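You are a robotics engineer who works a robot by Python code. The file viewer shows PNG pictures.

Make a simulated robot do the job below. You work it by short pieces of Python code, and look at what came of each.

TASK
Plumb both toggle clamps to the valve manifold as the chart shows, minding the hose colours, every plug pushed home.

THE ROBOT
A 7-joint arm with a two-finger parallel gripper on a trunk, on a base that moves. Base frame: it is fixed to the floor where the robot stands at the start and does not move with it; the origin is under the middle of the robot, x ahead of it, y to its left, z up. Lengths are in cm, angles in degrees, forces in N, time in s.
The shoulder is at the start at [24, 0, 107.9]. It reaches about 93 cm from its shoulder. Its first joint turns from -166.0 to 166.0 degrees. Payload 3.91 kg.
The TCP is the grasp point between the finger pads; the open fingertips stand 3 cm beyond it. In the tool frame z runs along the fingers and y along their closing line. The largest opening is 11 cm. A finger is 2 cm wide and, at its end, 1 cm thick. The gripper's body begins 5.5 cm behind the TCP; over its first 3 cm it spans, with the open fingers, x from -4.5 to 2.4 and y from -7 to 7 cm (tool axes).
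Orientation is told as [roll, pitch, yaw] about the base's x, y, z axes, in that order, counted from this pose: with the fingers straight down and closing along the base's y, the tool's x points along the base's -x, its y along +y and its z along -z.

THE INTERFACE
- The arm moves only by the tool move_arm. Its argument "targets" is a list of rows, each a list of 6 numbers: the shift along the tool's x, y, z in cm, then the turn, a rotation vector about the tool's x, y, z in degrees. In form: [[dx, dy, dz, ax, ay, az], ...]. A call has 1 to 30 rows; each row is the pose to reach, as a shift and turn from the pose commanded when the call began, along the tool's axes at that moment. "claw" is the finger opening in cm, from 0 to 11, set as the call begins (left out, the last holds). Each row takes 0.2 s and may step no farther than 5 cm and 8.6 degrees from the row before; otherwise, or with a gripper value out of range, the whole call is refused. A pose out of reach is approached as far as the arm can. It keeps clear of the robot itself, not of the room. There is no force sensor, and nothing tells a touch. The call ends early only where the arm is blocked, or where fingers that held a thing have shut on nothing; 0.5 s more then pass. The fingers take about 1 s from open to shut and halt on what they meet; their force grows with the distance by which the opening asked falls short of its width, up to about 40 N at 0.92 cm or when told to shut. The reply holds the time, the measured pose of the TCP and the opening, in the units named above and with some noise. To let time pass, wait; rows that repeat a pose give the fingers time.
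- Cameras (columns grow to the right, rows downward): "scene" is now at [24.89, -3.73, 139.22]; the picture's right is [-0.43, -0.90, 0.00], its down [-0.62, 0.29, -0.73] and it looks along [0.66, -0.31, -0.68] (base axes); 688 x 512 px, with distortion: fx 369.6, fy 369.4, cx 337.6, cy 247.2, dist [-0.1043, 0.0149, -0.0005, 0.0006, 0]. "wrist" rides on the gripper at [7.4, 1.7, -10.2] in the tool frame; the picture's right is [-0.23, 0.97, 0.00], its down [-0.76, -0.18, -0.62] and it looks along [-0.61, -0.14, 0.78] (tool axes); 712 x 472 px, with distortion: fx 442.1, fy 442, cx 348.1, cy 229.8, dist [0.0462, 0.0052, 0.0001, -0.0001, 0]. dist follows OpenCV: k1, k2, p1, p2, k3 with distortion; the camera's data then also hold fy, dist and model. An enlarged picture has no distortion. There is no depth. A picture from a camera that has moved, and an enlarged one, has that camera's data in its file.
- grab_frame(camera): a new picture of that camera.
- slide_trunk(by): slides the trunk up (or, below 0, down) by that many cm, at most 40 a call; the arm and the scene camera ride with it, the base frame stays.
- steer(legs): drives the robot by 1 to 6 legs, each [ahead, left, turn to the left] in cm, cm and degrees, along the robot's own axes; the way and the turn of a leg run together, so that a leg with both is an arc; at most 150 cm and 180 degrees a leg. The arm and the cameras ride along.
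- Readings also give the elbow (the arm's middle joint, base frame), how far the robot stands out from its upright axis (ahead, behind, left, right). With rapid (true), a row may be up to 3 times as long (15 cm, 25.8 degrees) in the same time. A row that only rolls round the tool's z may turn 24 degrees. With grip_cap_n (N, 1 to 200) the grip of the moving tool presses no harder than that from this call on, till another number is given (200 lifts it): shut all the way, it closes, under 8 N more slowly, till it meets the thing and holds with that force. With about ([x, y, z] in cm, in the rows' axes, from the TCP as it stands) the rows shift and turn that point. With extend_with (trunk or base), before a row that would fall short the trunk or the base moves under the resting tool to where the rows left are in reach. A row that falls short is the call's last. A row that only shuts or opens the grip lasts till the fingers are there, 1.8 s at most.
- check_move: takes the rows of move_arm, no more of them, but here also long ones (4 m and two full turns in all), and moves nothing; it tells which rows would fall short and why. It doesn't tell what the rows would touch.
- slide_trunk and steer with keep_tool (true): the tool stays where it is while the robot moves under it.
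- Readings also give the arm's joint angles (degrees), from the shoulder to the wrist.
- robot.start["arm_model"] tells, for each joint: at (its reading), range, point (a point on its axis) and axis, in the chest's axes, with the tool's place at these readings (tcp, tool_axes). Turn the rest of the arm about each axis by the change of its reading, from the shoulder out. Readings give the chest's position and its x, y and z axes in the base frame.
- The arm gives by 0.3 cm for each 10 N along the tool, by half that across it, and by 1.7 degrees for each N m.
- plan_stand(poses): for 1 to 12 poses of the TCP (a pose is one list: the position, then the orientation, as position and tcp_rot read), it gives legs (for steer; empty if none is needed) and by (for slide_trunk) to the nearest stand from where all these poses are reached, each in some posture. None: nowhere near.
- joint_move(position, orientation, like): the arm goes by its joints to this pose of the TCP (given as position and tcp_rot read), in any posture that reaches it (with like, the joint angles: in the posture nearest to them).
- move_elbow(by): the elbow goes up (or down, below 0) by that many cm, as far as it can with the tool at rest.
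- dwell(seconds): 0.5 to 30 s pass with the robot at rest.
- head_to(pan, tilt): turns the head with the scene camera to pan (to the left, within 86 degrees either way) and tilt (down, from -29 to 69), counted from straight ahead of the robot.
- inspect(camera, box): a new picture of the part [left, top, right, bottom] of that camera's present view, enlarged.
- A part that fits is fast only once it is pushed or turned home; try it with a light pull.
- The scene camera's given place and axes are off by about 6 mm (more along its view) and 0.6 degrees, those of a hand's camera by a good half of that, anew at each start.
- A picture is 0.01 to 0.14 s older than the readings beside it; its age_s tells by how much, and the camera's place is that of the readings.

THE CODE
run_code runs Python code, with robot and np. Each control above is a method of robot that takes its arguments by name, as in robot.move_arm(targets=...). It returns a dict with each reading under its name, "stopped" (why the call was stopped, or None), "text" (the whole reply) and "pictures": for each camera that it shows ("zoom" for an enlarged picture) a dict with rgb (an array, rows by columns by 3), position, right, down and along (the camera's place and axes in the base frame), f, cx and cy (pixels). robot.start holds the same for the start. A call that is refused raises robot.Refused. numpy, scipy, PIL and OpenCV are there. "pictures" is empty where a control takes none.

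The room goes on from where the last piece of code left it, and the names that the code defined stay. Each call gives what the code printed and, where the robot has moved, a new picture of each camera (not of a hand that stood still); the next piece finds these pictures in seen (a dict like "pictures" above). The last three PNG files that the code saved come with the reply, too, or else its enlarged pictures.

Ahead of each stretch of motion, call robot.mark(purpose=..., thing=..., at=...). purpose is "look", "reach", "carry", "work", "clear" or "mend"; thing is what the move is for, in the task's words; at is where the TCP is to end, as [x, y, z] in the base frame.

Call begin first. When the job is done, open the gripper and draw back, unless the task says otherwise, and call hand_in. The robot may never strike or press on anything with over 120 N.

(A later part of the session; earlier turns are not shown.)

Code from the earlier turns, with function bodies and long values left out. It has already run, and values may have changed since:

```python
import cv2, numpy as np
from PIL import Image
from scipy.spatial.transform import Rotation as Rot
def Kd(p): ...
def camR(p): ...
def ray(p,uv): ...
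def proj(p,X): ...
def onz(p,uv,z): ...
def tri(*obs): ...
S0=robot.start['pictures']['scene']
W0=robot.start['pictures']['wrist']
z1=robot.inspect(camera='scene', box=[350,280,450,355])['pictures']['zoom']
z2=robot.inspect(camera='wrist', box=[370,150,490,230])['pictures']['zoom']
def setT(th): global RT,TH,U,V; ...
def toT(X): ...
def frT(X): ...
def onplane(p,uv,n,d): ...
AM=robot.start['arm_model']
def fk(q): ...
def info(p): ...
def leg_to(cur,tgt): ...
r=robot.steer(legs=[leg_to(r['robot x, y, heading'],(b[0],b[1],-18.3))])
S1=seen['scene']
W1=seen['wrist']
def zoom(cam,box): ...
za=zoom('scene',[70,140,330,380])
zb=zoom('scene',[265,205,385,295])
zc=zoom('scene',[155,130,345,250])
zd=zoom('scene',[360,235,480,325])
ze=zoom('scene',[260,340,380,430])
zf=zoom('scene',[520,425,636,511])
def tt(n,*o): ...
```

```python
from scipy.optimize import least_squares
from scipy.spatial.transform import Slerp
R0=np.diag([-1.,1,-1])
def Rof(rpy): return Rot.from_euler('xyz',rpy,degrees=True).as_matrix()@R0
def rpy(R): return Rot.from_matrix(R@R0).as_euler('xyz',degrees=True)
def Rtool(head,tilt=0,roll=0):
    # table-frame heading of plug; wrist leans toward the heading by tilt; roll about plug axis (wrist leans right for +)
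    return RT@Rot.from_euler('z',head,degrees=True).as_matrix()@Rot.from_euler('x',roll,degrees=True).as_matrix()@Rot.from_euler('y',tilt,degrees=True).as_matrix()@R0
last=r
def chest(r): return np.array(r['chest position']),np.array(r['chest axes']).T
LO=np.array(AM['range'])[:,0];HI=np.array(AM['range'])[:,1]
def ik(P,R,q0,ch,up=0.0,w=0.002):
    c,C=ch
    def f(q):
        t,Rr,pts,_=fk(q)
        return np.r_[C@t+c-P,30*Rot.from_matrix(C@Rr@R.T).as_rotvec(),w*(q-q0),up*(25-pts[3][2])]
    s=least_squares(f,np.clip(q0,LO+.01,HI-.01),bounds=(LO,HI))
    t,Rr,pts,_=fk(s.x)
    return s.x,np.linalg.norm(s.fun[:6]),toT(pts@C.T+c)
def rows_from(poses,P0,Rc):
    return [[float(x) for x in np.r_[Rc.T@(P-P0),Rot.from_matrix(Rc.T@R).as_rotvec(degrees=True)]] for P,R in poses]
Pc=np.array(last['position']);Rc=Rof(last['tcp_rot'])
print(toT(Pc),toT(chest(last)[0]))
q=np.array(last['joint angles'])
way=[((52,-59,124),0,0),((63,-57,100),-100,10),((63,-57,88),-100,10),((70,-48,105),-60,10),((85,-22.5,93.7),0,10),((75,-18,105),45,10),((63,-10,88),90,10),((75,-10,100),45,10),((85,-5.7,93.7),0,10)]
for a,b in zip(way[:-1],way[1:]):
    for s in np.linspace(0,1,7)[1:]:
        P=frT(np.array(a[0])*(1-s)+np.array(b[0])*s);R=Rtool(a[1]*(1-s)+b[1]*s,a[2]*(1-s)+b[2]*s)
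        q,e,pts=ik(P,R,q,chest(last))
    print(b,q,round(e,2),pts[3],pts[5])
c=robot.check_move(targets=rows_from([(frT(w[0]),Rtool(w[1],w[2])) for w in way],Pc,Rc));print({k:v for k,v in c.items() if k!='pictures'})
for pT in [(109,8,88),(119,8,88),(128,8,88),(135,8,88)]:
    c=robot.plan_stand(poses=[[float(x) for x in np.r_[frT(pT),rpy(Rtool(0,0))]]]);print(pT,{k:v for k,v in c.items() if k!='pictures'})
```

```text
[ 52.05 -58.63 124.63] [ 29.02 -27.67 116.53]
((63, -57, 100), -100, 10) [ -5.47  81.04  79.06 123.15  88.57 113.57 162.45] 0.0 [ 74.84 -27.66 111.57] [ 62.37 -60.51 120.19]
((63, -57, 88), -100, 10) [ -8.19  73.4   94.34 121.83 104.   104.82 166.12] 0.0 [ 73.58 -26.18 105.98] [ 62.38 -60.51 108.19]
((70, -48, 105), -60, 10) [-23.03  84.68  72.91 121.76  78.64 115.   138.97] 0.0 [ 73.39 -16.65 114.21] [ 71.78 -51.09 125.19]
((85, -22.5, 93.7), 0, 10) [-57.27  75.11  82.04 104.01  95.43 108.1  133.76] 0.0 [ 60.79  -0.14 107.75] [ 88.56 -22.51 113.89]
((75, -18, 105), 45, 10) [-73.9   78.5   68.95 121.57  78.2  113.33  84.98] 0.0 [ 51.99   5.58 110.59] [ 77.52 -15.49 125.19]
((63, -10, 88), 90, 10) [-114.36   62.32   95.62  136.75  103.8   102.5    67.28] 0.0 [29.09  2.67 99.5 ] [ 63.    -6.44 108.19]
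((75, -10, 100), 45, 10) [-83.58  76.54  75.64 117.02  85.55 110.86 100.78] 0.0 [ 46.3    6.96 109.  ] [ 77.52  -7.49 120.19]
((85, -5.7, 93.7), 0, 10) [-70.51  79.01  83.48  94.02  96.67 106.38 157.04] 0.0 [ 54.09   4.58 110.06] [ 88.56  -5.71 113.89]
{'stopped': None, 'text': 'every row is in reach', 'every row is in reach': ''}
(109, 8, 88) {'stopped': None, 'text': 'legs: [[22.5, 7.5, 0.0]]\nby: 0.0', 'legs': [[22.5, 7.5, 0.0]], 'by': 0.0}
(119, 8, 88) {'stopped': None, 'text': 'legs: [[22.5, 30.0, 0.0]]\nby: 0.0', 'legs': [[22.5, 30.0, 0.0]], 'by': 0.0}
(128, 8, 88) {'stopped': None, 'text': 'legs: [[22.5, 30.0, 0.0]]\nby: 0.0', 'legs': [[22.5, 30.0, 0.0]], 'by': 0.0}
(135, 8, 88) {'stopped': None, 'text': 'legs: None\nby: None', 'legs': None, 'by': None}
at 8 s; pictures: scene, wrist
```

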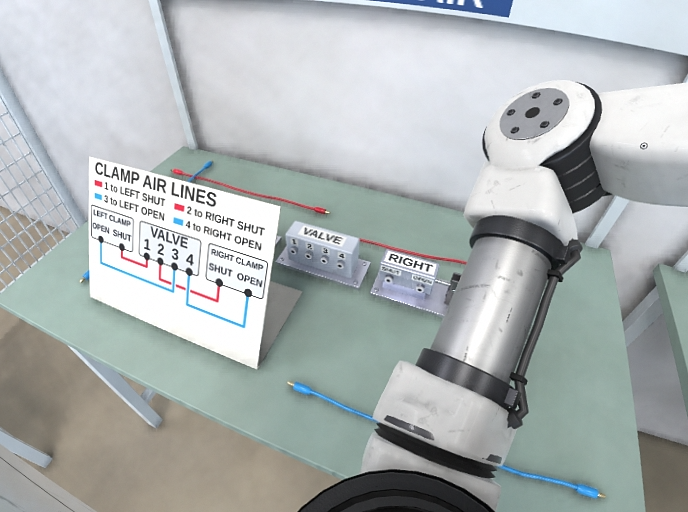

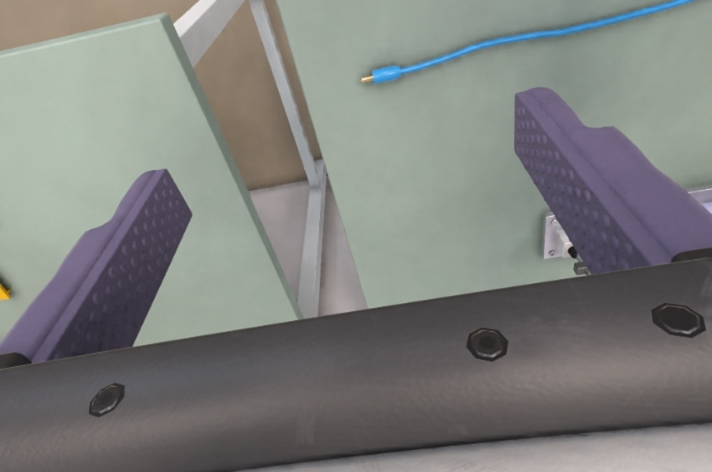

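```python
CB=np.array([63.5,85.0]);CT=np.array([77.5,112.7]);CV=(0.2,43.0)
def dchart(X):
    X=np.atleast_2d(X);d=CT-CB;s=np.clip(((X[:,[0,2]]-CB)@d)/(d@d),0,1)
    Q=CB+s[:,None]*d
    return np.sqrt(((X[:,[0,2]]-Q)**2).sum(1)+(X[:,1]-np.clip(X[:,1],*CV))**2)
def armclear(pts):
    out=[]
    for a,b in ((1,3),(3,4),(4,5),(5,6)):
        out.append(dchart(np.linspace(pts[a],pts[b],15)).min())
    return np.array(out)
def chestAt(u,v,h=0,z=116.5):
    Rz=Rot.from_euler('z',h,degrees=True).as_matrix()
    return frT(np.array([u,v,z])+Rz@[14,0,0]),RT@Rz
tests={'B':((63,-57,88),-100,10),'RO':((85,-22.5,93.7),0,10),'A':((63,-10,88),90,10),'p4':((84,-5.7,93.7),0,10),'r1L':((103,5,88),90,15),'r1R':((106,-40,88),-90,10),'p2':((84,1,93.7),0,15),'N':((68,50,88),180,15),'LO':((84,21.5,93.7),0,15),'r2R':((109,8,88),-90,15)}
for st in [(15,-27.7),(28,-10),(28,10)]:
  print(st)
  for n,w in tests.items():
    for q0 in ([0,115,130,90,140,50,140],[0,115,130,90,-40,-50,-30-w[1]*0.7]):
        q,e,pts=ik(frT(w[0]),Rtool(w[1],w[2]),np.array(q0,float),chestAt(*st),up=0.02)
        print('  ',n,q.round(0),round(e,2),pts[3].round(0),armclear(pts).round(1))
```

```text
(15, -27.7)
   B [ 12. 124. 131. 122.  70.  51. 169.] 0.0 [ 69. -37. 135.] [41.9 43.9 48.9 60.1]
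   B [  12.  124.  131.  122. -110.  -51.  -11.] 0.0 [ 69. -37. 135.] [41.8 43.9 48.8 60.1]
   RO [-45. 124. 127. 104.  51.  60. 148.] 0.0 [ 63.  -8. 135.] [27.7 20.6 19.1 25.1]
   RO [ -45.  124.  127.  104. -129.  -60.  -32.] 0.0 [ 63.  -8. 135.] [27.7 20.6 19.1 25.1]
   A [164.  20. 147. 145. 150. 115. 119.] 12.54 [ 30. -28.  82.] [42.7 33.2 18.7 14.8]
   A [ -92.  124.  126.  137. -106.  -37. -111.] 0.0 [ 41.   3. 135.] [41.2 31.5 12.8 11.1]
   p4 [-57. 124. 133.  96.  48.  61. 170.] 0.0 [ 58.  -3. 135.] [29.5 18.8  8.8 11.4]
   p4 [ -57.  124.  133.   96. -132.  -61.  -10.] 0.0 [ 58.  -3. 135.] [29.5 18.8  8.8 11.4]
   r1L [ -22.   92.  147.    2.  164. -115.  172.] 65.78 [ 73. -16. 115.] [16.7 12.6 12.7 28.3]
   r1L [-36.  83.  84.  11. -96. -88. -64.] 2.14 [ 70.  -9. 112.] [11.6  2.5  2.5 23.7]
   r1R [ -7. 116. 147.  94.  95.  38. 172.] 17.01 [ 73. -26. 130.] [31.3 31.2 32.7 45.9]
   r1R [   1.  102.  147.   44. -134.  -69.   60.] 0.02 [ 75. -30. 121.] [31.9 31.9 35.5 52.3]
   p2 [-67. 109. 117.  85.  65.  81. 172.] 0.02 [ 56.   3. 127.] [25.9 14.8  5.5 11.2]
   p2 [ -52.  124.  146.   85. -142.  -65.    5.] 0.0 [ 60.  -4. 134.] [28.  17.8  8.1 11.2]
   N [-72.  90. 147.   2. 164. -93. 172.] 51.03 [ 52.   6. 113.] [23.4 22.8 15.5  9.1]
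   N [ -79.   84.   94.   11. -106.  -70. -111.] 7.8 [ 50.   7. 112.] [24.8 23.2 13.5  8.7]
   LO [-76.  95. 102.  73.  90.  91. 172.] 10.29 [ 51.   6. 119.] [26.6 16.   2.   8.2]
   LO [ -55.  104.  147.   38. -138.  -84.   32.] 0.02 [ 61.   0. 122.] [18.7 11.3  5.1 11.2]
   r2R [-52. 110. 147.  86. 146.  18. 172.] 24.32 [ 62.  -2. 126.] [20.5  8.5  0.3 14.4]
   r2R [-29.  84. 101.  11. -85. -74. 105.] 3.71 [ 72. -13. 112.] [14.4  8.1  8.1 27.8]
(28, -10)
   B [ 51. 123. 143.  99.  46.  51. 168.] 0.0 [ 70. -36. 134.] [26.5 42.4 48.7 60.1]
   B [  53.  124.  146.   99. -137.  -50.  -10.] 0.0 [ 69. -36. 134.] [26.5 43.2 49.1 60.1]
   RO [-35. 124. 116. 126.  60.  54. 110.] 0.0 [ 79.   5. 135.] [17.8 18.2 17.2 25.1]
   RO [ -35.  124.  116.  126. -120.  -54.  -70.] 0.0 [ 79.   5. 135.] [17.8 18.2 17.2 25.1]
   A [ 77. 124. 147. 147. 164.  11. 172.] 38.32 [ 57. -41. 134.] [26.5 49.1 41.5 40.2]
   A [ -58.  124.  146.  147.  -92.  -21. -148.] 10.99 [ 71.  15. 134.] [20.4 11.5  0.6  2.9]
   p4 [-64. 124. 114. 132.  66.  58. 130.] 0.0 [ 68.  16. 135.] [21.8 16.4  9.  11.4]
   p4 [ -64.  124.  114.  132. -114.  -58.  -50.] 0.0 [ 68.  16. 135.] [21.8 16.4  9.  11.4]
   r1L [  -8.   90.  147.    2.  164. -115.  172.] 61.52 [ 88.  -7. 113.] [ 7.9 12.4 22.1 43.8]
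   r1L [ -45.  121.  147.   91. -159.  -43.  -82.] 0.0 [ 76.  12. 132.] [17.1 15.7 15.3 26. ]
   r1R [ -3. 103. 118.  90.  90.  70. 172.] 10.71 [ 88. -12. 123.] [13.9 18.4 27.  47.3]
   r1R [  14.  111.  147.   66. -135.  -63.   34.] 0.01 [ 85. -20. 127.] [19.9 26.  33.7 52.3]
   p2 [-69. 124. 117. 126.  61.  63. 144.] 0.0 [ 66.  18. 135.] [22.8 16.4  9.2 11.2]
   p2 [ -69.  124.  117.  126. -119.  -63.  -36.] 0.0 [ 66.  18. 135.] [22.8 16.4  9.2 11.2]
   N [ -75.   90.  147.    2.  164. -115.  172.] 50.46 [ 63.  24. 114.] [13.3 13.3 11.1 12.4]
   N [ -99.  114.  147.   75. -158.  -44. -111.] 0.01 [ 48.  24. 128.] [26.3 27.3 13.   9.4]
   LO [-87. 115. 115. 106.  68.  76. 172.] 0.02 [ 57.  23. 130.] [24.9 15.8  6.6 11.2]
   LO [ -80.  124.  127.  106. -122.  -66.   -3.] 0.0 [ 60.  20. 135.] [24.8 17.8  8.1 11.2]
   r2R [-40. 123. 147. 114. 121.  37. 172.] 16.2 [ 78.   9. 133.] [17.2 13.8 11.6 19.5]
   r2R [ -34.  117.  147.   82. -120.  -52.   65.] 0.01 [ 81.   7. 130.] [14.4 16.9 18.2 31.9]
(28, 10)
   B [ 59.  85.  96.  46.  90.  90. 172.] 2.71 [ 67. -23. 113.] [18.1 24.6 35.7 58. ]
   B [  74.   94.  146.   27. -142.  -82.   10.] 0.04 [ 60. -25. 116.] [22.  30.8 40.2 60. ]
   RO [  1. 124. 126. 106.  46.  53. 103.] 0.0 [ 83.   6. 135.] [16.3 19.3 18.  25.1]
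   RO [   1.  124.  126.  106. -134.  -53.  -77.] 0.0 [ 83.   6. 135.] [16.3 19.3 18.  25.1]
   A [ 62. 124. 147. 147. 164.  32. 172.] 30.26 [ 65. -19. 134.] [23.  28.3 25.3 25.3]
   A [ -63.   28.  122.  147.  -36. -115. -172.] 6.86 [62. 22. 84.] [2.2 0.2 0.2 9. ]
   p4 [-30. 124. 116. 126.  60.  54. 105.] 0.0 [ 80.  22. 135.] [17.3 18.  10.6 11.4]
   p4 [ -30.  124.  116.  126. -120.  -54.  -75.] 0.0 [ 80.  22. 135.] [17.3 18.  10.6 11.4]
   r1L [ -4. 124. 147.  71. 164. -79. 172.] 56.34 [ 84.  10. 134.] [15.8 22.3 25.1 33.1]
   r1L [ -28.  123.  144.  100. -152.  -34. -108.] 0.0 [ 81.  23. 134.] [16.3 18.6 18.2 26. ]
   r1R [ 19.  94. 112.  65.  90.  75. 172.] 13.32 [ 85.  -5. 118.] [ 5.2 10.4 20.2 42.2]
   r1R [ 39.  84.  97.  11. -89. -87.  39.] 3.43 [ 78. -15. 113.] [10.8 15.5 24.3 48.4]
   p2 [-40. 124. 116. 127.  56.  57. 118.] 0.0 [ 78.  27. 135.] [18.2 17.3 11.4 11.2]
   p2 [ -40.  124.  116.  127. -124.  -57.  -62.] 0.0 [ 78.  27. 135.] [18.2 17.3 11.4 11.2]
   N [-62. 124. 147. 147. 164.  53. 172.] 48.44 [ 69.  37. 134.] [21.2 12.   0.1  0.8]
   N [-115.  124.  133.  120. -120.  -26. -153.] 0.0 [ 41.  39. 135.] [24.5 32.9 13.   9.4]
   LO [-70. 124. 117. 126.  61.  63. 145.] 0.0 [ 65.  38. 135.] [22.9 16.4  9.2 11.2]
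   LO [ -70.  124.  117.  126. -119.  -63.  -35.] 0.0 [ 65.  38. 135.] [22.9 16.4  9.2 11.2]
   r2R [-17. 123. 147. 110.  99.  42. 172.] 13.24 [ 83.  17. 133.] [15.5 17.  15.2 20.9]
   r2R [ -14.  118.  147.   84. -123.  -56.   46.] 0.0 [ 85.  16. 131.] [13.7 19.1 20.7 31.9]
at 8 s; pictures: none, as the robot has not moved
```

```python
ZT=85.0
def plugpose(p,tip,rear,z=None):
    z=ZT+0.72 if z is None else z
    a=toT(onz(p,tip,z));b=toT(onz(p,rear,z));d=a-b
    return a,b,np.degrees(np.arctan2(d[1],d[0])),np.linalg.norm(d)
print(plugpose(zf,(493,409),(328,342)))
print(plugpose(ze,(168,236),(296,286)))
print(plugpose(z2,(389,222),(146,204)))
zg=zoom('wrist',[325,36,445,116])
def tcp_for(G,head,tilt,roll=0,dz=2.4):
    R=Rtool(head,tilt,roll);return frT(G)-R[:,2]*dz,R
a,b,h,L=plugpose(zf,(493,409),(328,342))
G=a-(a-b)/L*2.7
P,R=tcp_for(G+[0,0,11],h,15)
q1,e,pts=ik(P,R,np.array([12,124,110,122,-100,-60,-10.]),chest(last),up=0.005);print(q1,e,pts[3])
q0=np.array(last['joint angles']);c,C=chest(last)
for s in np.linspace(0,1,11):
    t,Rr,pts,_=fk(q0*(1-s)+q1*s);X=C@t+c;d=(P-Pc)/np.linalg.norm(P-Pc)
    print(toT(X),np.linalg.norm(np.cross(X-Pc,d)).round(1),toT(C@pts[3]+c),toT(C@pts[5]+c))
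```

```text
(array([ 63.18, -58.6 ,  85.72]), array([ 63.18, -54.15,  85.72]), np.float64(-89.98670630408621), np.float64(4.448284568082098))
(array([62.98, -5.7 , 85.72]), array([ 63.04, -10.22,  85.72]), np.float64(90.78690262257942), np.float64(4.514408163464261))
(array([62.54, -6.71, 85.72]), array([ 62.56, -11.18,  85.72]), np.float64(90.2036603388801), np.float64(4.474374372533055))
[  -0.92  124.    108.05  120.38 -118.66  -74.11  -15.44] 0.0002284335678154896 [ 69.53 -30.48 135.75]
[ 51.95 -58.65 124.58] 0.1 [ 71.51 -31.14 132.04] [ 51.96 -58.66 145.08]
[ 44.31 -59.77 123.7 ] 7.5 [ 71.3  -31.2  132.45] [ 52.41 -60.36 142.53]
[ 38.22 -61.85 125.71] 12.5 [ 71.1  -31.23 132.84] [ 53.04 -61.77 139.88]
[ 35.32 -66.05 128.97] 15.1 [ 70.9  -31.23 133.22] [ 53.84 -62.89 137.16]
[ 36.45 -72.16 131.07] 17.2 [ 70.71 -31.21 133.59] [ 54.81 -63.7  134.41]
[ 41.34 -78.48 129.92] 20.6 [ 70.52 -31.16 133.95] [ 55.94 -64.19 131.65]
[ 48.62 -82.51 124.76] 23.9 [ 70.32 -31.08 134.31] [ 57.19 -64.35 128.92]
[ 56.15 -82.13 116.62] 24.1 [ 70.13 -30.97 134.67] [ 58.57 -64.2  126.25]
[ 61.79 -76.67 107.86] 19.6 [ 69.93 -30.83 135.02] [ 60.04 -63.73 123.66]
[ 64.15 -67.28 101.31] 10.7 [ 69.73 -30.67 135.38] [ 61.58 -62.93 121.18]
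[ 63.18 -56.52  99.04] 0.0 [ 69.53 -30.48 135.75] [ 63.18 -61.83 118.84]
at 8 s; pictures: 030_zoom.png
```

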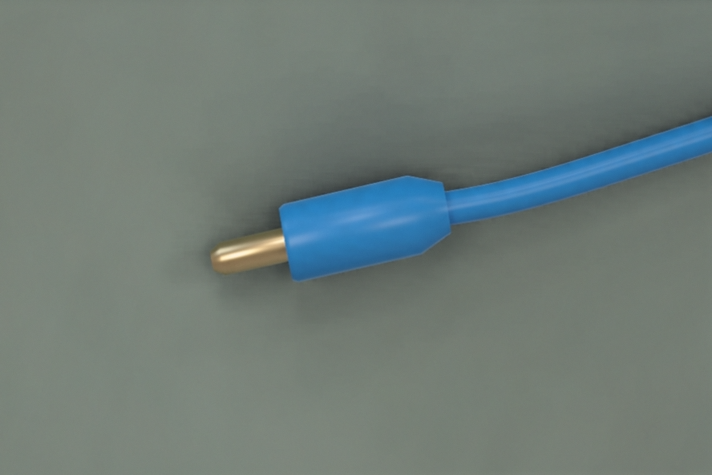

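```python
def fl(x): return [float(v) for v in x]
robot.mark(purpose='reach',thing='blue hose plug for RIGHT OPEN',at=fl(tcp_for(G,h,15)[0]))
q1[1]=121
try:
    r=robot.joint_move(position=fl(P),orientation=fl(rpy(R)),like=fl(q1));last=r;Pc,Rc=P.copy(),R.copy()
    print(r['text']);print(P,rpy(R))
except robot.Refused as ex: print('refused',ex)
```

```text
clock: 13.3
position: [42.19, -73.55, 99.01]
tcp_rot: [0.2, 15.0, -108.3]
gripper_width: 11.01
joint angles: [-2.4, 119.6, 104.5, 120.5, -115.4, -78.2, -17.9]
elbow: [58.03, -50.71, 133.54]
trunk travel left (down, up): [-68.0, 0.3]
robot x, y, heading: [5.67, -31.42, -18.0]
stands out: [63.2, 34.0, 34.0, 39.5]
chest position: [18.85, -35.38, 116.58]
chest axes: [[0.9498, -0.3128, 0.0], [0.3128, 0.9498, 0.0], [0.0, 0.0, 1.0]]
head pan, tilt: [21.9, 44.9]
[ 42.24 -73.5   99.04] [   0.     15.   -108.29]
at 13 s; pictures: scene, wrist
```

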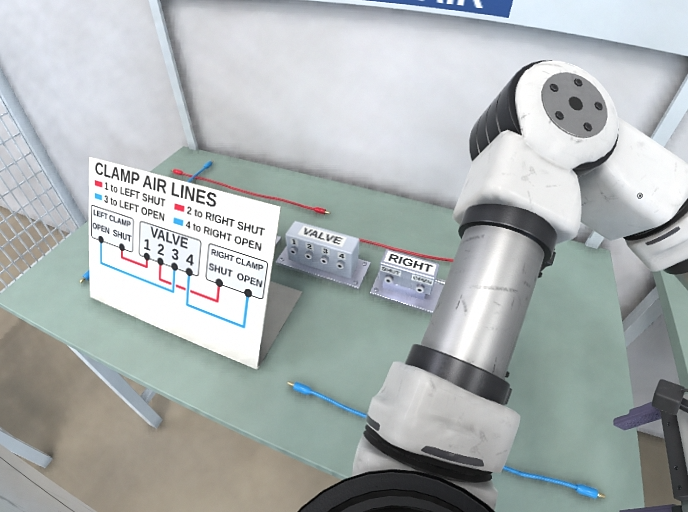

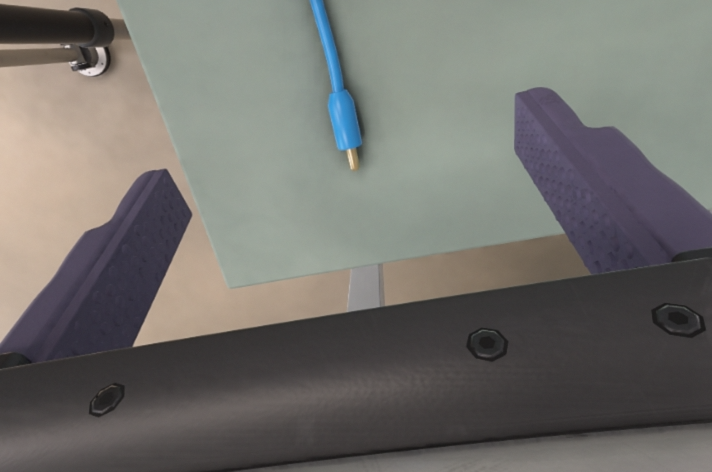

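```python
W2=seen['wrist'];S2=seen['scene']
print('post',toT(onz(W2,(92,60),0)))
zh=zoom('wrist',[270,80,420,180])
zfl=zoom('wrist',[100,155,220,235])
zfr=zoom('wrist',[490,78,610,158])
np.set_printoptions(precision=4);info(W2);info(zh);np.set_printoptions(precision=2)
```

```text
post [ -2.18 -43.88   0.  ]
{'position': array([ 45.3 , -69.72, 110.72]), 'right': array([ 0.857 , -0.5121, -0.0574]), 'down': array([-0.4488, -0.7965,  0.4051]), 'along': array([-0.2532, -0.3214, -0.9125]), 'f': 442.1, 'cx': 348.1, 'cy': 229.8, 'fy': 442.0, 'dist': array([ 0.0462,  0.0052,  0.0001, -0.0001,  0.    ]), 'model': 'radial', 'age_s': 0.046, 'rgb': (472, 712, 3)}
{'position': array([ 45.3 , -69.72, 110.72]), 'right': array([ 0.857 , -0.5121, -0.0574]), 'down': array([-0.4488, -0.7965,  0.4051]), 'along': array([-0.2532, -0.3214, -0.9125]), 'f': 2102.5, 'cx': 370.6, 'cy': 709.9, 'age_s': 0.046, 'rgb': (475, 712, 3)}
at 13 s; pictures: 033_zoom.png, 034_zoom.png, 035_zoom.png
```

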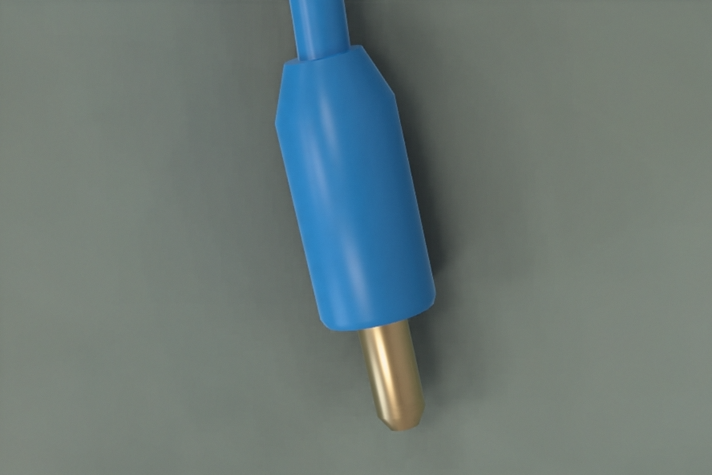

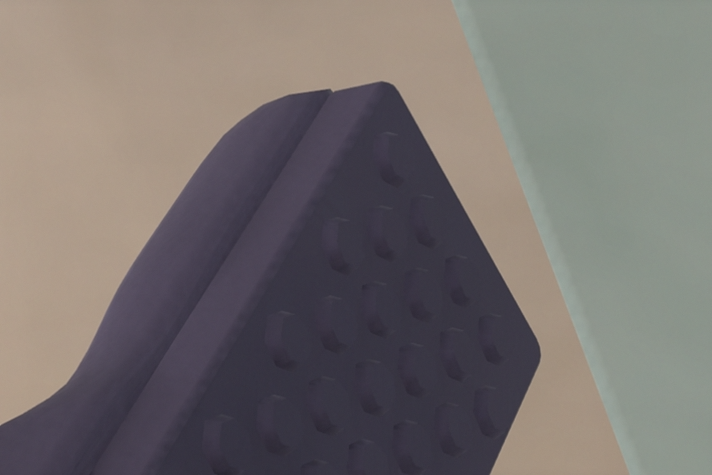

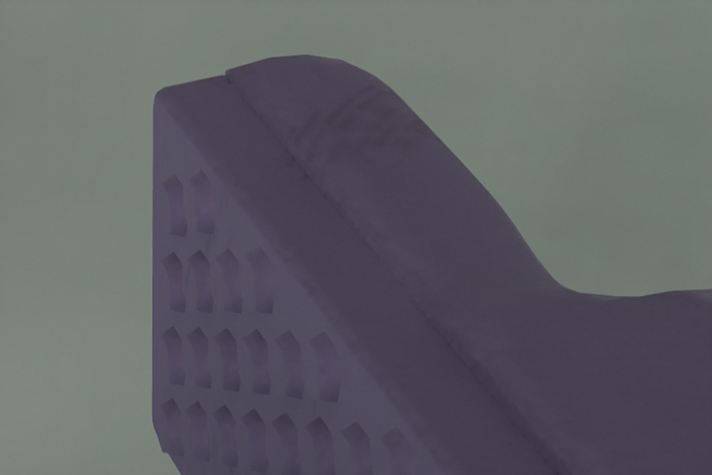

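```python
def orth(R): return Rot.from_matrix(R).as_matrix()
for p,pos,ro in ((W0,[36.86,-31.02,115.91],[0,0,0]),(W1,[31.01,-72.01,124.63],[-0.1,0,-18.3]),(W2,[42.19,-73.55,99.01],[0.2,15,-108.3]),(W2,Pc,rpy(Rc))):
    Rt=Rof(ro);print(Rt.T@(p['position']-np.array(pos)),np.array2string((Rt.T@camR(p)).T.ravel(),precision=4))
Mt=np.array([7.37,1.73,-10.17]);MR=orth(np.array(AM['tool_axes'])@camR(W0))
print(np.array2string(MR.T,precision=4))
def toolpose(p):
    R=orth(camR(p))@MR.T;return np.array(p['position'])-R@Mt,R
Pt,Rt=toolpose(W2);print(Pt,rpy(Rt))
pads=[(zfl,(390,80),(1,-5.5,3)),(zfl,(545,353),(-1,-5.5,3)),(zfr,(154,89),(1,5.5,3)),(zfr,(153,430),(-1,5.5,3))]
for p,uv,X in pads:
    o,v=ray(p,uv);o=Rt.T@(o-Pt);v=Rt.T@v
    print(uv,proj(p,Pt+Rt@np.array(X,float)),o+v*(3-o[2])/v[2])
print(plugpose(zh,(403,430),(323,55)))
print(plugpose(zg,(211,262),(447,207)))
tt('tipB',(zh,(403,430)),(zg,(211,262)))
tt('rearB',(zh,(323,55)),(zg,(447,207)))
```

```text
[  7.31   1.82 -10.16] [-0.2275  0.9738  0.0008 -0.7618 -0.1775 -0.6231 -0.6067 -0.1423  0.7822]
[ 7.41  1.67 -9.98] [-0.2257  0.9742 -0.0007 -0.7625 -0.1771 -0.6222 -0.6063 -0.1399  0.7828]
[  7.49   1.79 -10.11] [-0.2246  0.9744  0.0027 -0.7617 -0.1738 -0.6241 -0.6077 -0.1422  0.7814]
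[  7.42   1.72 -10.11] [-0.2248  0.9744 -0.0008 -0.7617 -0.1762 -0.6235 -0.6077 -0.1396  0.7819]
[[-0.2268  0.9739  0.0004]
 [-0.7616 -0.1771 -0.6234]
 [-0.6071 -0.1417  0.7819]]
[ 42.27 -73.45  98.99] [   0.1    14.98 -108.16]
(390, 80) [494.15  82.88] [ 1.15 -6.08  3.  ]
(545, 353) [638.79 354.23] [-0.86 -6.06  3.  ]
(154, 89) [160.36 117.15] [1.16 5.47 3.  ]
(153, 430) [159.88 451.16] [-0.85  5.46  3.  ]
(array([ 62.29, -58.91,  85.72]), array([ 62.33, -54.39,  85.72]), np.float64(-90.4983453780101), np.float64(4.524227046982413))
(array([ 62.22, -59.65,  85.72]), array([ 62.2 , -55.19,  85.72]), np.float64(-89.74807193364488), np.float64(4.459559735574772))
tipB [ 62.34 -59.41  84.97] [0.31 0.31]
rearB [ 62.35 -54.81  84.99] [0.37 0.37]
at 13 s; pictures: none, as the robot has not moved
```

```python
from scipy.ndimage import gaussian_filter1d
def path(way,step=3.5,astep=7.5,smooth=0.06,start=None):
    P0,Rs=(Pc,Rc) if start is None else start
    Ps=np.array([P0]+[w[0] for w in way]);Rr=Rot.from_matrix([Rs]+[w[1] for w in way])
    d=np.maximum(np.linalg.norm(np.diff(Ps,axis=0),axis=1)/step,np.degrees((Rr[:-1].inv()*Rr[1:]).magnitude())/astep)+1e-6
    t=np.r_[0,np.cumsum(d)];N=400;ts=np.linspace(0,t[-1],N)
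    PP=np.array([np.interp(ts,t,Ps[:,i]) for i in range(3)]).T
    Q=Slerp(t,Rr)(ts).as_quat()
    for i in range(1,N):
        if Q[i]@Q[i-1]<0:Q[i]*=-1
    A=np.c_[PP,Q]
    if len(way)>1 and smooth>0:
        E=np.r_[2*A[0]-A[:0:-1],A,2*A[-1]-A[-2::-1]]
        A=gaussian_filter1d(E,smooth*N,axis=0)[N-1:2*N-1]
    RR=Rot.from_quat(A[:,3:])
    d=np.maximum(np.linalg.norm(np.diff(A[:,:3],axis=0),axis=1)/step,np.degrees((RR[:-1].inv()*RR[1:]).magnitude())/astep)+1e-9
    s=np.r_[0,np.cumsum(d)];n=int(np.ceil(s[-1]+1.0))
    w=np.ones(n)
    if n>2: w[0]=w[-1]=0.5
    sk=np.cumsum(w)/w.sum()*s[-1];sk=np.minimum(sk,s[-1])
    Pk=np.array([np.interp(sk,s,A[:,i]) for i in range(3)]).T;Rk=Slerp(s,RR)(sk).as_matrix()
    Pk[-1]=way[-1][0];Rk[-1]=way[-1][1]
    return list(zip(Pk,Rk))
def report(r):
    Pm=np.array(r['position']);Rm=Rof(r['tcp_rot']);c,C=chest(r);pts=toT(fk(r['joint angles'])[2]@C.T+c)
    print('t',r['clock'],'stopped',r['stopped'],'tcpT',toT(Pm),'err',toT(Pm-Pc),toT(Rot.from_matrix(Rm@Rc.T).as_rotvec(degrees=True)),'w',r['gripper_width'])
    print('   q',r['joint angles'],'elbowT',toT(r['elbow']),'chest',toT(c),'clear',armclear(pts))
    if r['stopped']: print(r['text'])
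def run(poses,**kw):
    global Pc,Rc,last
    for i in range(0,len(poses),30):
        ch=poses[i:i+30]
        r=robot.move_arm(targets=rows_from(ch,Pc,Rc),**kw);last=r
        Pc,Rc=ch[-1][0].copy(),ch[-1][1].copy();report(r)
        if r['stopped'] or np.linalg.norm(np.array(r['position'])-Pc)>1.5:
            print(r['text']);raise RuntimeError('move ended short')
    return r
def go(way,step=3.5,astep=7.5,smooth=0.06,**kw): return run(path(way,step,astep,smooth),**kw)
G=np.array([62.6,-56.1,85.3]);h=-90.2
r=go([tcp_for(G+[0,0,4],h,15)],step=2.5,claw=4)
W3=robot.grab_frame(camera='wrist')['pictures']['wrist']
```

```text
t 14.5 stopped None tcpT [ 62.64 -56.75  91.67] err [ 0.04 -0.03  0.05] [ 0.2  -0.19 -0.15] w 4.01
   q [-0.2, 106.7, 108.5, 120.4, -102.3, -79.7, -23.9] elbowT [ 73.82 -30.65 125.95] chest [ 29.07 -27.64 116.62] clear [33.78 33.88 43.36 61.18]
at 14 s; pictures: scene, wrist
```

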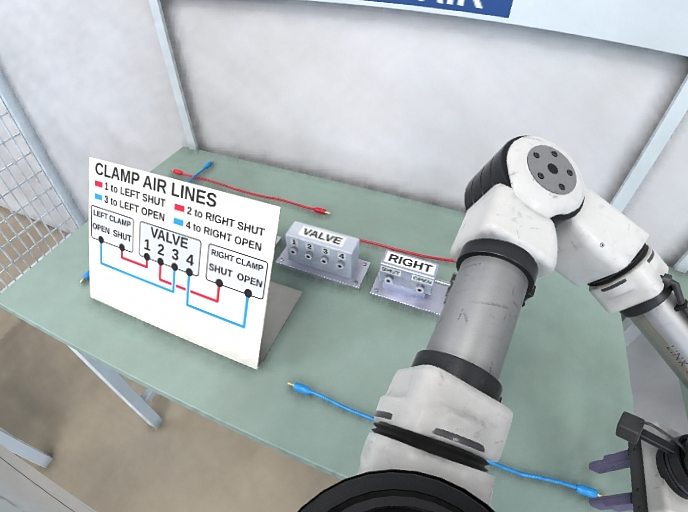

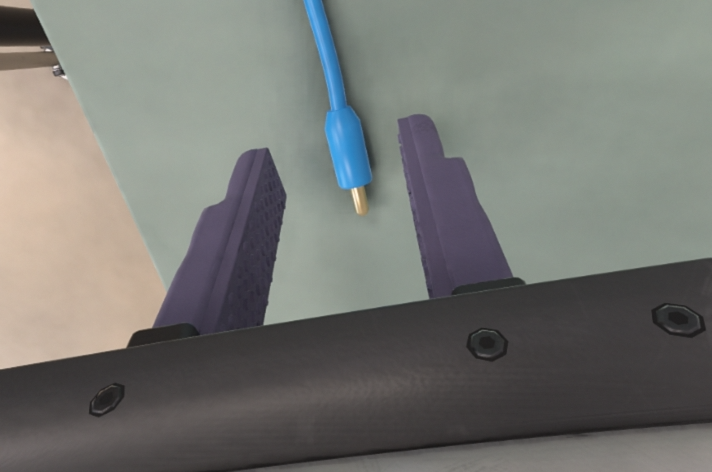

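```python
S3=seen['scene']
zi=zoom('wrist',[235,95,435,228])
zj=zoom('scene',[560,400,688,512])
zk=zoom('scene',[570,440,660,510])
```

```text
at 14 s; pictures: 039_zoom.png, 040_zoom.png, 041_zoom.png
```

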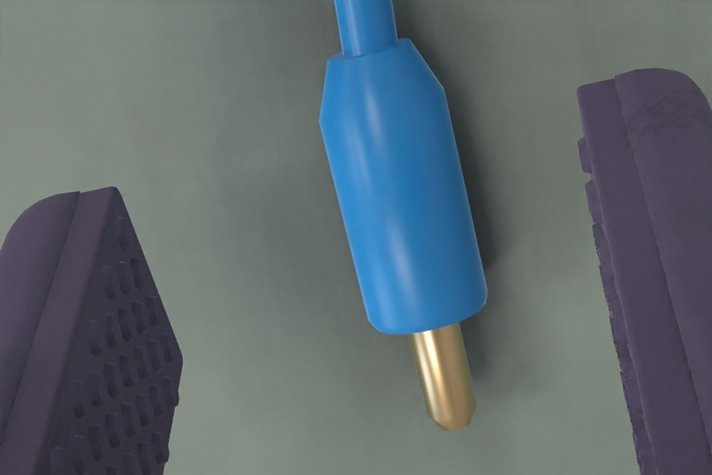

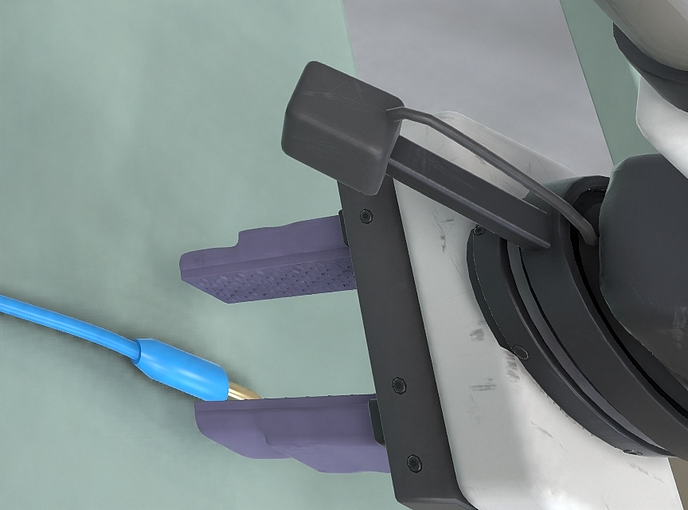

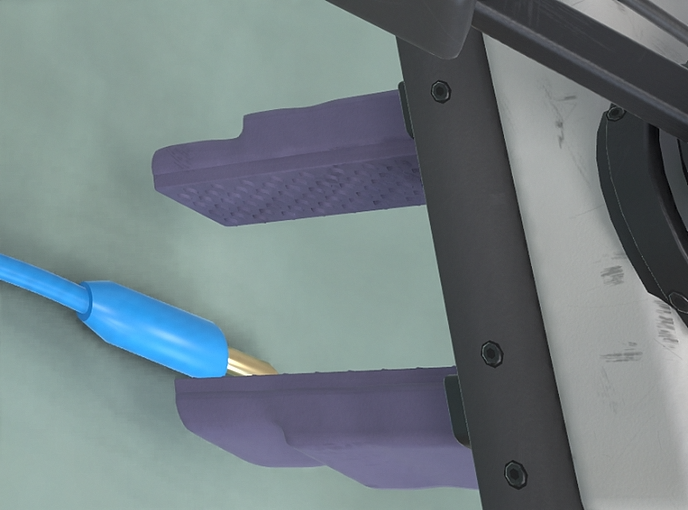

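```python
from scipy.spatial import ConvexHull
from scipy.ndimage import map_coordinates
def score(p,col):
    im=cv2.GaussianBlur(p['rgb'].astype(np.float32),(0,0),0.8);Rr,Gg,Bb=im[...,0],im[...,1],im[...,2]
    if col=='blue': return Bb-Rr,45
    if col=='red': return Rr-Gg,50
    if col=='gold': return Rr-Bb,14
def contour(p,col,stepn=3):
    s,t=score(p,col);m=(s>t).astype(np.uint8)
    m=cv2.morphologyEx(m,cv2.MORPH_OPEN,np.ones((3,3),np.uint8))
    m=cv2.resize(np.where(cv2.dilate(m,np.ones((5,5),np.uint8))>0,s,0).astype(np.float32),None,fx=3,fy=3,interpolation=cv2.INTER_LINEAR)>t
    cs,_=cv2.findContours(m.astype(np.uint8),cv2.RETR_EXTERNAL,cv2.CHAIN_APPROX_NONE)
    cs=[c[:,0] for c in cs if cv2.contourArea(c)>500]
    if not cs: return np.zeros((0,2))
    c=(np.vstack(cs)[::3*stepn]+0.5)/3-0.5;H,W=s.shape
    return c[(c[:,0]>2)&(c[:,1]>2)&(c[:,0]<W-3)&(c[:,1]<H-3)]
SH=np.array([0.7,0.1,2.5,3.2,0.48,0.3,1.3,0.25,0.15]) # r,chamfer,L1,L2,r2,rp,Lp,cp,rt
ang=np.linspace(0,2*np.pi,40,endpoint=False)
def axdir(head,pit): 
    a,b=np.radians([head,pit]);return RT@np.array([np.cos(a)*np.cos(b),np.sin(a)*np.cos(b),np.sin(b)])
def solid(F,d,prof):
    e1=np.cross(d,[0,0,1.]);e1/=np.linalg.norm(e1);e2=np.cross(d,e1)
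    ring=np.outer(np.cos(ang),e1)+np.outer(np.sin(ang),e2)
    return np.vstack([F+d*s+ring*r for s,r in prof])
def profs(sh):
    r,c,L1,L2,r2,rp,Lp,cp,rt=sh
    return [(0,r-c),(-c,r),(-L1,r),(-L2,r2)],[(-0.5,rp),(Lp-cp,rp),(Lp,rt)]
def fproj(p,X):
    if p.get('dist') is not None: return np.atleast_2d(proj(p,X))
    Xc=(np.atleast_2d(X)-p['position'])@camR(p);return Xc[:,:2]/Xc[:,2:]*p['f']+[p['cx'],p['cy']]
def hulld(uv,pts):
    eq=ConvexHull(uv).equations;return (pts@eq[:,:2].T+eq[:,2]).max(1)
def adj(p,dl,dn=None):
    q=dict(p);R=orth(camR(p));pos=np.array(p['position'])+R@dl[:3];R=R@Rot.from_rotvec(dl[3:6],degrees=True).as_matrix()
    if dn is not None: pos=pos+dn[:3];R=Rot.from_rotvec(dn[3:6],degrees=True).as_matrix()@R
    q['position']=pos;q['right'],q['down'],q['along']=R.T;return q
def plugres(p,x,cs,cp,sh):
    F=frT(x[:3]);d=axdir(x[3],x[4]);ps,pp=profs(sh)
    o=[hulld(fproj(p,solid(F,d,ps)),cs)]
    if len(cp):o.append(0.6*hulld(fproj(p,solid(F,d,pp)),cp))
    return np.concatenate(o)
def fitplug(p,col,x0,prior=(3,3,3,20,1.0),draw=None,gates=(25,10,4,2.5)):
    x0=np.array(x0,float);x=x0.copy();CS=contour(p,col);CP=contour(p,'gold')
    for g in gates:
        F=frT(x[:3]);d=axdir(x[3],x[4]);ps,pp=profs(SH);hs=fproj(p,solid(F,d,ps))
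        cs=CS[np.abs(hulld(hs,CS))<g]
        cp=CP[(np.abs(hulld(fproj(p,solid(F,d,pp)),CP))<g)&(hulld(hs,CP)>2)] if len(CP) else CP
        s=least_squares(lambda x:np.r_[plugres(p,x,cs,cp,SH),3*(x-x0)/np.array(prior)],x,loss='soft_l1',f_scale=max(1,g/4));x=s.x
    if draw: drawplug(p,x,draw,np.vstack([cs,cp]))
    return x,cs,cp,np.sqrt(np.mean(s.fun**2))
def drawplug(p,x,name,pts=None):
    im=p['rgb'].copy();F=frT(x[:3]);d=axdir(x[3],x[4])
    for pr in profs(SH):
        uv=fproj(p,solid(F,d,pr));hh=uv[ConvexHull(uv).vertices]
        cv2.polylines(im,[np.round(hh*16).astype(np.int32)],True,(255,255,0),1,cv2.LINE_AA,4)
    if pts is not None:
        for a in pts: im[int(round(a[1])),int(round(a[0]))]=(255,0,255)
    if name: Image.fromarray(im).save(name)
    return im
def init_from(p,tip,rear,z=85.3):
    a,b,hh,L=plugpose(p,tip,rear,z);return np.r_[a-(a-b)/L*1.3,hh,0]
POBS=[]
for nm,p,cam,tm,tip,rear in [('B',zi,'w',3,(455,430),(368,50)),('B',zh,'w',2,(403,430),(323,55)),('B',zg,'w',1,(211,262),(447,207)),('B',zf,'s',1,(493,409),(328,342)),('A',ze,'s',1,(168,236),(296,286)),('A',z2,'w',0,(389,222),(146,204)),('A',z1,'s',0,(131,241),(298,225))]:
    x,cs,cp,e=fitplug(p,'blue',init_from(p,tip,rear),draw='f%d.png'%tm if cam=='w' and tm>1 else None);print(nm,cam,tm,x,len(cs),len(cp),e)
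    POBS.append((nm,p,cam,tm,cs,cp))
```

```text
B w 3 [ 62.38 -57.57  86.27 -89.31   6.4 ] 201 75 1.4390963089900484
B w 2 [ 62.36 -57.43  86.13 -89.28   7.37] 198 77 1.5671908334681393
B w 1 [ 62.26 -58.25  85.52 -90.42   1.38] 125 39 0.6718823068771465
B s 1 [ 63.06 -57.04  85.94 -89.73   0.06] 96 30 0.7006811819236226
A s 1 [62.76 -7.29 86.42 90.12  0.14] 77 26 0.7487621271723559
A w 0 [62.51 -8.13 85.79 92.97  5.03] 133 51 1.2912019241690236
A s 0 [62.84 -7.25 86.44 89.84 -0.09] 84 34 0.6763292943183342
at 14 s; pictures: f3.png, f2.png
```

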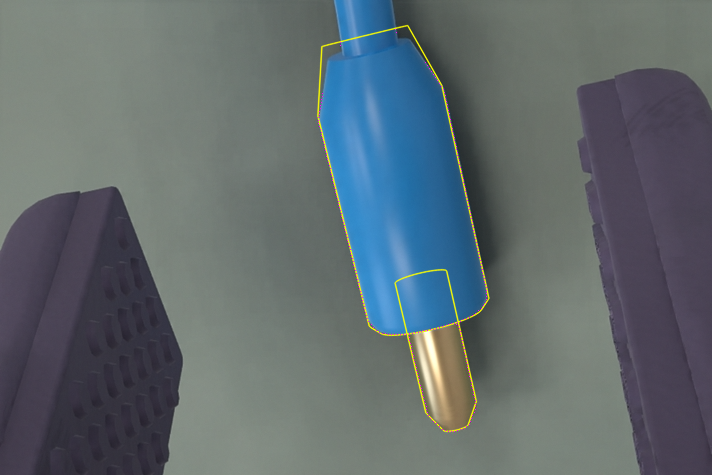

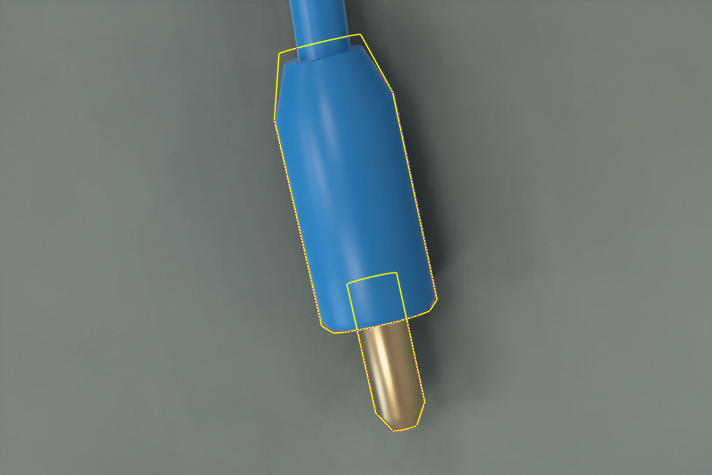

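```python
# point observations: (name, picture, cam, time id, uv, sigma px)
LM=[('chartBR',S0,'s',0,(333,320),1.2),('chartBR',ze,'s',1,(7,164),4),('chartBR',z2,'w',0,(710,243),5),
    ('p4',S0,'s',0,(348,208.5),1),('p4',zb,'s',1,(427,345),2),('p3',S0,'s',0,(332,209.5),1),('p3',zb,'s',1,(338,317),2),
    ('RS',S0,'s',0,(395.5,205.5),1),('RS',zd,'s',1,(160,255),2),('RO',S0,'s',0,(423.5,204),1),('RO',zd,'s',1,(337,308),2),
    ('chartTR',S0,'s',0,(323,143),1),('chartTR',S1,'s',1,(279,206),1)]
WP={0:W0,1:W1,2:W2,3:W3}
# pad corners: picture, cam, time, uv, sx, sy, width
PADS=[(zfl,'w',2,(390,80),1,-1,11.01),(zfl,'w',2,(545,353),-1,-1,11.01),(zfr,'w',2,(154,89),1,1,11.01),(zfr,'w',2,(153,430),-1,1,11.01),
      (zi,'w',3,(117,185),1,-1,4.01),(zi,'w',3,(184,358),-1,-1,4.01),(zi,'w',3,(576,86),1,1,4.01),
      (zk,'s',3,(154,190),1,1,4.01),(zk,'s',3,(224,227),-1,1,4.01),(zk,'s',3,(174,377),1,-1,4.01)]
def BA(POBS,LM,PADS,x0s,verbose=True,fixshape=False,extra=None):
    global SH,DW,DS,DN,LMX,PLX,PADP
    names=sorted({l[0] for l in LM});pn=sorted({o[0] for o in POBS});tms=sorted({l[3] for l in LM}|{o[3] for o in POBS}|{o[2] for o in PADS})
    l0=[]
    for n in names:
        ob=[(l[1],l[4]) for l in LM if l[0]==n]
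        l0.append(LMX[n] if n in LMX else toT(tri(*ob)[0]))
    x0=np.r_[DW,DS,PADP,SH,np.concatenate([DN.get(t,np.zeros(6)) for t in tms]),np.ravel(l0),np.concatenate([x0s[n] for n in pn])]
    def unpack(x):
        i=24;dn={t:x[i+6*k:i+6*k+6] for k,t in enumerate(tms)};i+=6*len(tms)
        lm={n:x[i+3*k:i+3*k+3] for k,n in enumerate(names)};i+=3*len(names)
        pl={n:x[i+5*k:i+5*k+5] for k,n in enumerate(pn)}
        return {'w':x[:6],'s':x[6:12]},x[12:15],x[15:24],dn,lm,pl
    SH0=SH.copy()
    def f(x,split=False):
        D,pad,sh,dn,lm,pl=unpack(x);A=lambda p,c,t:adj(p,D[c],dn[t] if c=='w' else None)
        o={}
        o['pri']=np.r_[D['w']/[.25,.25,.4,.3,.3,.3],D['s']/[.45,.45,.7,.5,.5,.5],(pad-[1,.08,3])/[.04,.08,.03],(sh-SH0)/(0.001 if fixshape else 0.3)]
        o['dn']=np.concatenate([dn[t]/[.04,.04,.04,.07,.07,.07] for t in tms])
        o['lm']=np.concatenate([(fproj(A(p,c,t),frT(lm[n]))[0]-uv)/s for n,p,c,t,uv,s in LM])
        pr=[]
        for p,c,t,uv,sx,sy,w in PADS:
            Pt,Rt=toolpose(adj(WP[t],np.zeros(6),dn[t]));pr.append((fproj(A(p,c,t),Pt+Rt@[sx*pad[0],sy*(w/2+pad[1]),pad[2]])[0]-uv)/2.5)
        o['pad']=np.concatenate(pr)
        o['plug']=np.concatenate([plugres(A(p,c,t),pl[n],cs,cp,sh)/3 for n,p,c,t,cs,cp in POBS])
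        o['flat']=np.r_[[pl[n][4]/0.7 for n in pn],[(pl[n][2]-pl[pn[0]][2])/0.03 for n in pn]]
        if extra: o['extra']=np.array(extra(lm,pl))
        return o if split else np.concatenate(list(o.values()))
    s=least_squares(f,x0,loss='soft_l1',f_scale=2,max_nfev=25);D,PADP,SH,DN,LMX,PLX=unpack(s.x);DW,DS=D['w'],D['s']
    if verbose:
        sd=unpack(np.sqrt(np.diag(np.linalg.pinv(s.jac.T@s.jac))))
        print('DW',DW,sd[0]['w']);print('DS',DS,sd[0]['s']);print('pad',PADP,'SH',np.array2string(SH,precision=3),sd[2][0])
        for n in pn: print(n,PLX[n],sd[5][n])
        for n in names: print(n,LMX[n],sd[4][n])
        for k,v in f(s.x,True).items(): print(k,np.sqrt(np.mean(v**2)).round(2),np.abs(v).max().round(2),end='; ')
        print()
DW=np.zeros(6);DS=np.zeros(6);DN={};LMX={};PADP=np.array([1,.08,3.])
SH=np.array([0.72,0.1,2.55,3.18,0.46,0.3,1.35,0.25,0.15])
PLX={'A':np.array([62.7,-7.6,85.5,90,0]),'B':np.array([62.5,-57.8,85.5,-90,0])}
import time;t0=time.time()
BA(POBS,LM,PADS,PLX,verbose=False)
def AD(p,c='w',t=None): return adj(p,DW if c=='w' else DS,DN.get(t) if c=='w' else None)
POBS=[(n,p,c,t)+fitplug(AD(p,c,t),'blue',PLX[n],gates=(10,4,3),draw='f%d.png'%t if c=='w' and t>2 else None)[1:3] for n,p,c,t,_,_ in POBS]
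BA(POBS,LM,PADS,PLX);print(time.time()-t0)
```

```text
DW [ 0.21 -0.04  0.49 -0.15  0.37  0.12] [0.03 0.03 0.05 0.11 0.09 0.07]
DS [-0.21  0.01  0.04 -0.47  0.52 -0.03] [0.31 0.28 0.16 0.26 0.24 0.1 ]
pad [0.98 0.08 3.  ] SH [0.701 0.063 2.417 3.113 0.406 0.293 1.405 0.205 0.171] 0.002513922868222064
A [62.64 -7.73 85.7  89.77 -0.  ] [0.05 0.04 0.08 0.45 0.62]
B [ 62.63 -57.72  85.7  -90.01   0.29] [0.04 0.04 0.08 0.12 0.43]
RO [ 87.51 -23.18  90.33] [0.39 0.07 0.49]
RS [ 87.35 -16.75  90.52] [0.38 0.09 0.47]
chartBR [63.08  0.02 84.92] [0.21 0.16 0.38]
chartTR [ 77.43  -0.13 111.82] [0.32 0.16 0.26]
p3 [87.39 -2.81 90.59] [0.37 0.16 0.45]
p4 [87.47 -6.32 90.42] [0.38 0.14 0.47]
pri 0.53 1.22; dn 0.53 1.02; lm 0.41 0.96; pad 0.37 0.83; plug 0.16 1.45; flat 0.21 0.41; 
7.995517730712891
at 14 s; pictures: f3.png
```

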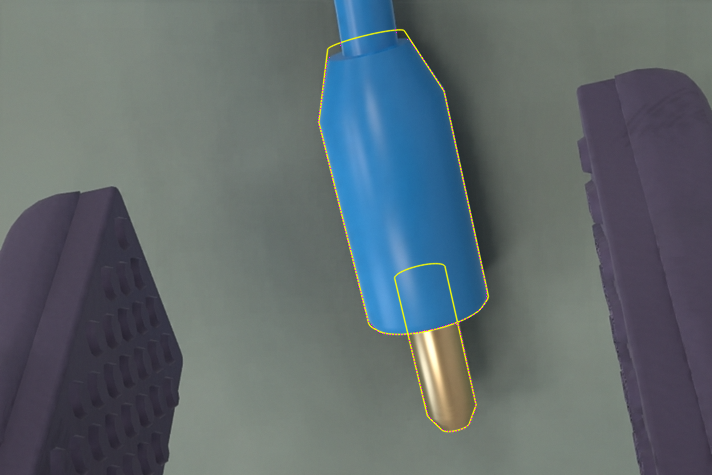

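```python
SH=np.array([0.7,0.06,2.4,3.0,0.45,0.295,1.4,0.2,0.17])
POBS=[(n,p,c,t)+fitplug(AD(p,c,t),'blue',PLX[n],gates=(6,4,3))[1:3] for n,p,c,t,_,_ in POBS]
BA(POBS,LM,PADS,PLX)
Pt,Rt=toolpose(W3);im=zj['rgb'].copy();p=AD(zj,'s')
import itertools
def box(lo,hi): return np.array(list(itertools.product(*zip(lo,hi))),float)
CAMBOX=box((-1.3,-1.3,-2.6),(1.3,1.3,0))@MR.T+Mt
uv=fproj(p,CAMBOX@Rt.T+Pt)
for i in range(8):
    for j in (1,2,4):
        if i^j>i: cv2.line(im,tuple(uv[i].round().astype(int)),tuple(uv[i^j].round().astype(int)),(255,255,0),1)
for z,rad in ((-11.5,4.2),(-14,4.2)):
    uv=fproj(p,np.c_[rad*np.cos(ang),rad*np.sin(ang),z+0*ang]@Rt.T+Pt);cv2.polylines(im,[uv.round().astype(np.int32)],True,(255,0,0),1)
Image.fromarray(im).save('a.png');print(CAMBOX)
# finger thickness
pw=AD(W3)
for uv in [(428,115),(444,157),(463,158),(478,203),(513,279)]:
    o,v=ray(pw,uv);o=Rt.T@(o-Pt);v=Rt.T@v;print(uv,o+v*(0.95-o[0])/v[0])
```

```text
DW [ 0.21 -0.04  0.49 -0.15  0.36  0.12] [0.03 0.03 0.05 0.11 0.09 0.07]
DS [-0.24 -0.    0.06 -0.48  0.55 -0.03] [0.31 0.28 0.16 0.26 0.24 0.1 ]
pad [0.98 0.09 3.  ] SH [0.702 0.061 2.412 3.017 0.451 0.293 1.406 0.205 0.172] 0.002505632266646249
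A [62.65 -7.73 85.69 89.75 -0.03] [0.05 0.04 0.08 0.46 0.62]
B [ 62.63 -57.72  85.69 -90.01   0.27] [0.04 0.04 0.08 0.12 0.43]
RO [ 87.51 -23.18  90.33] [0.39 0.07 0.49]
RS [ 87.35 -16.75  90.52] [0.38 0.09 0.47]
chartBR [63.09  0.02 84.91] [0.21 0.16 0.38]
chartTR [ 77.43  -0.13 111.81] [0.32 0.16 0.26]
p3 [87.39 -2.81 90.58] [0.37 0.16 0.45]
p4 [87.47 -6.32 90.42] [0.38 0.14 0.47]
pri 0.53 1.21; dn 0.53 1.02; lm 0.4 0.95; pad 0.38 0.88; plug 0.13 1.17; flat 0.21 0.39; 
[[ 10.23   1.06 -11.39]
 [  8.65   0.69  -9.36]
 [  8.25   0.6  -13.01]
 [  6.67   0.23 -10.98]
 [  9.64   3.59 -11.39]
 [  8.07   3.23  -9.36]
 [  7.66   3.13 -13.01]
 [  6.09   2.77 -10.98]]
(428, 115) [0.95 3.02 2.88]
(444, 157) [0.95 3.06 0.31]
(463, 158) [0.95 3.5  0.08]
(478, 203) [ 0.95  3.42 -1.85]
(513, 279) [ 0.95  3.48 -4.2 ]
at 14 s; pictures: a.png
```

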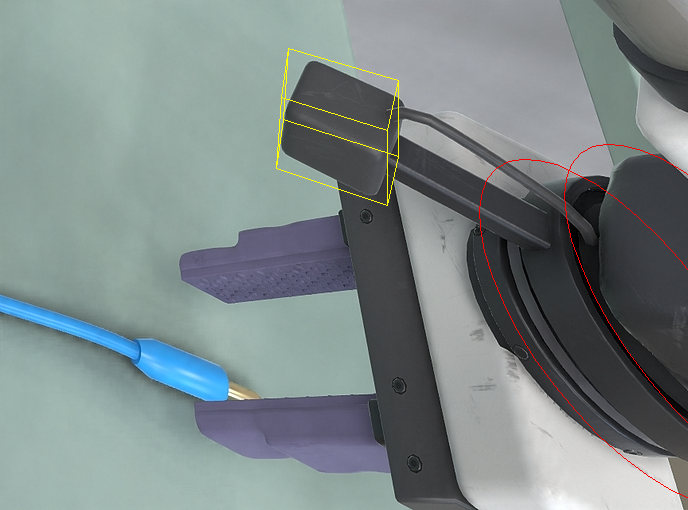

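```python
SH=np.array([0.7,0.06,2.405,3.01,0.45,0.293,1.402,0.205,0.172])
TILT=12;DZ=2.6;BACK=1.6
def hold_pose(F,head,tilt=TILT,roll=0,up=0):
    a=np.radians(head);G=np.array(F[:3],float)-BACK*np.array([np.cos(a),np.sin(a),0])+[0,0,up]
    return tcp_for(G,head,tilt,roll,DZ)
x=PLX['B']
r=go([hold_pose([x[0],x[1],85.7],x[3])],step=2)
r=run([(Pc,Rc)],claw=0)
def snap():
    return robot.grab_frame(camera='wrist')['pictures']['wrist']
W4=snap();zl=zoom('wrist',[235,95,465,248])
x,cs,cp,e=fitplug(AD(zl),'blue',PLX['B'],prior=(1,1,1,5,5),draw='a.png');print(x,e)
Pt,Rt=toolpose(W4);print(toT(Pt),toT(Pc),Rt.T@(frT(x[:3])-Pt),Rt.T@axdir(x[3],x[4]))
```

```text
t 15.5 stopped None tcpT [ 62.54 -56.65  88.3 ] err [-0.09  0.02  0.06] [ 0.4   0.1  -0.07] w 4.01
   q [-0.5, 104.2, 111.9, 121.0, -97.3, -75.2, -25.2] elbowT [ 74.46 -30.56 123.98] chest [ 29.11 -27.73 116.31] clear [32.91 32.94 42.44 60.35]
t 16.5 stopped None tcpT [ 62.52 -56.62  88.29] err [-0.11  0.04  0.05] [-0.1  -0.1   0.09] w 1.24
   q [-0.7, 104.1, 111.9, 121.2, -97.0, -75.0, -25.4] elbowT [ 74.11 -30.67 123.69] chest [ 29.11 -27.72 116.31] clear [32.77 32.8  42.3  60.24]
[ 62.5  -57.62  85.75 -90.34   2.34] 0.7145862634724081
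[ 62.5  -56.55  88.25] [ 62.63 -56.67  88.24] [-1.57 -0.01  2.22] [-0.97 -0.   -0.25]
at 17 s; pictures: scene, wrist, a.png
```

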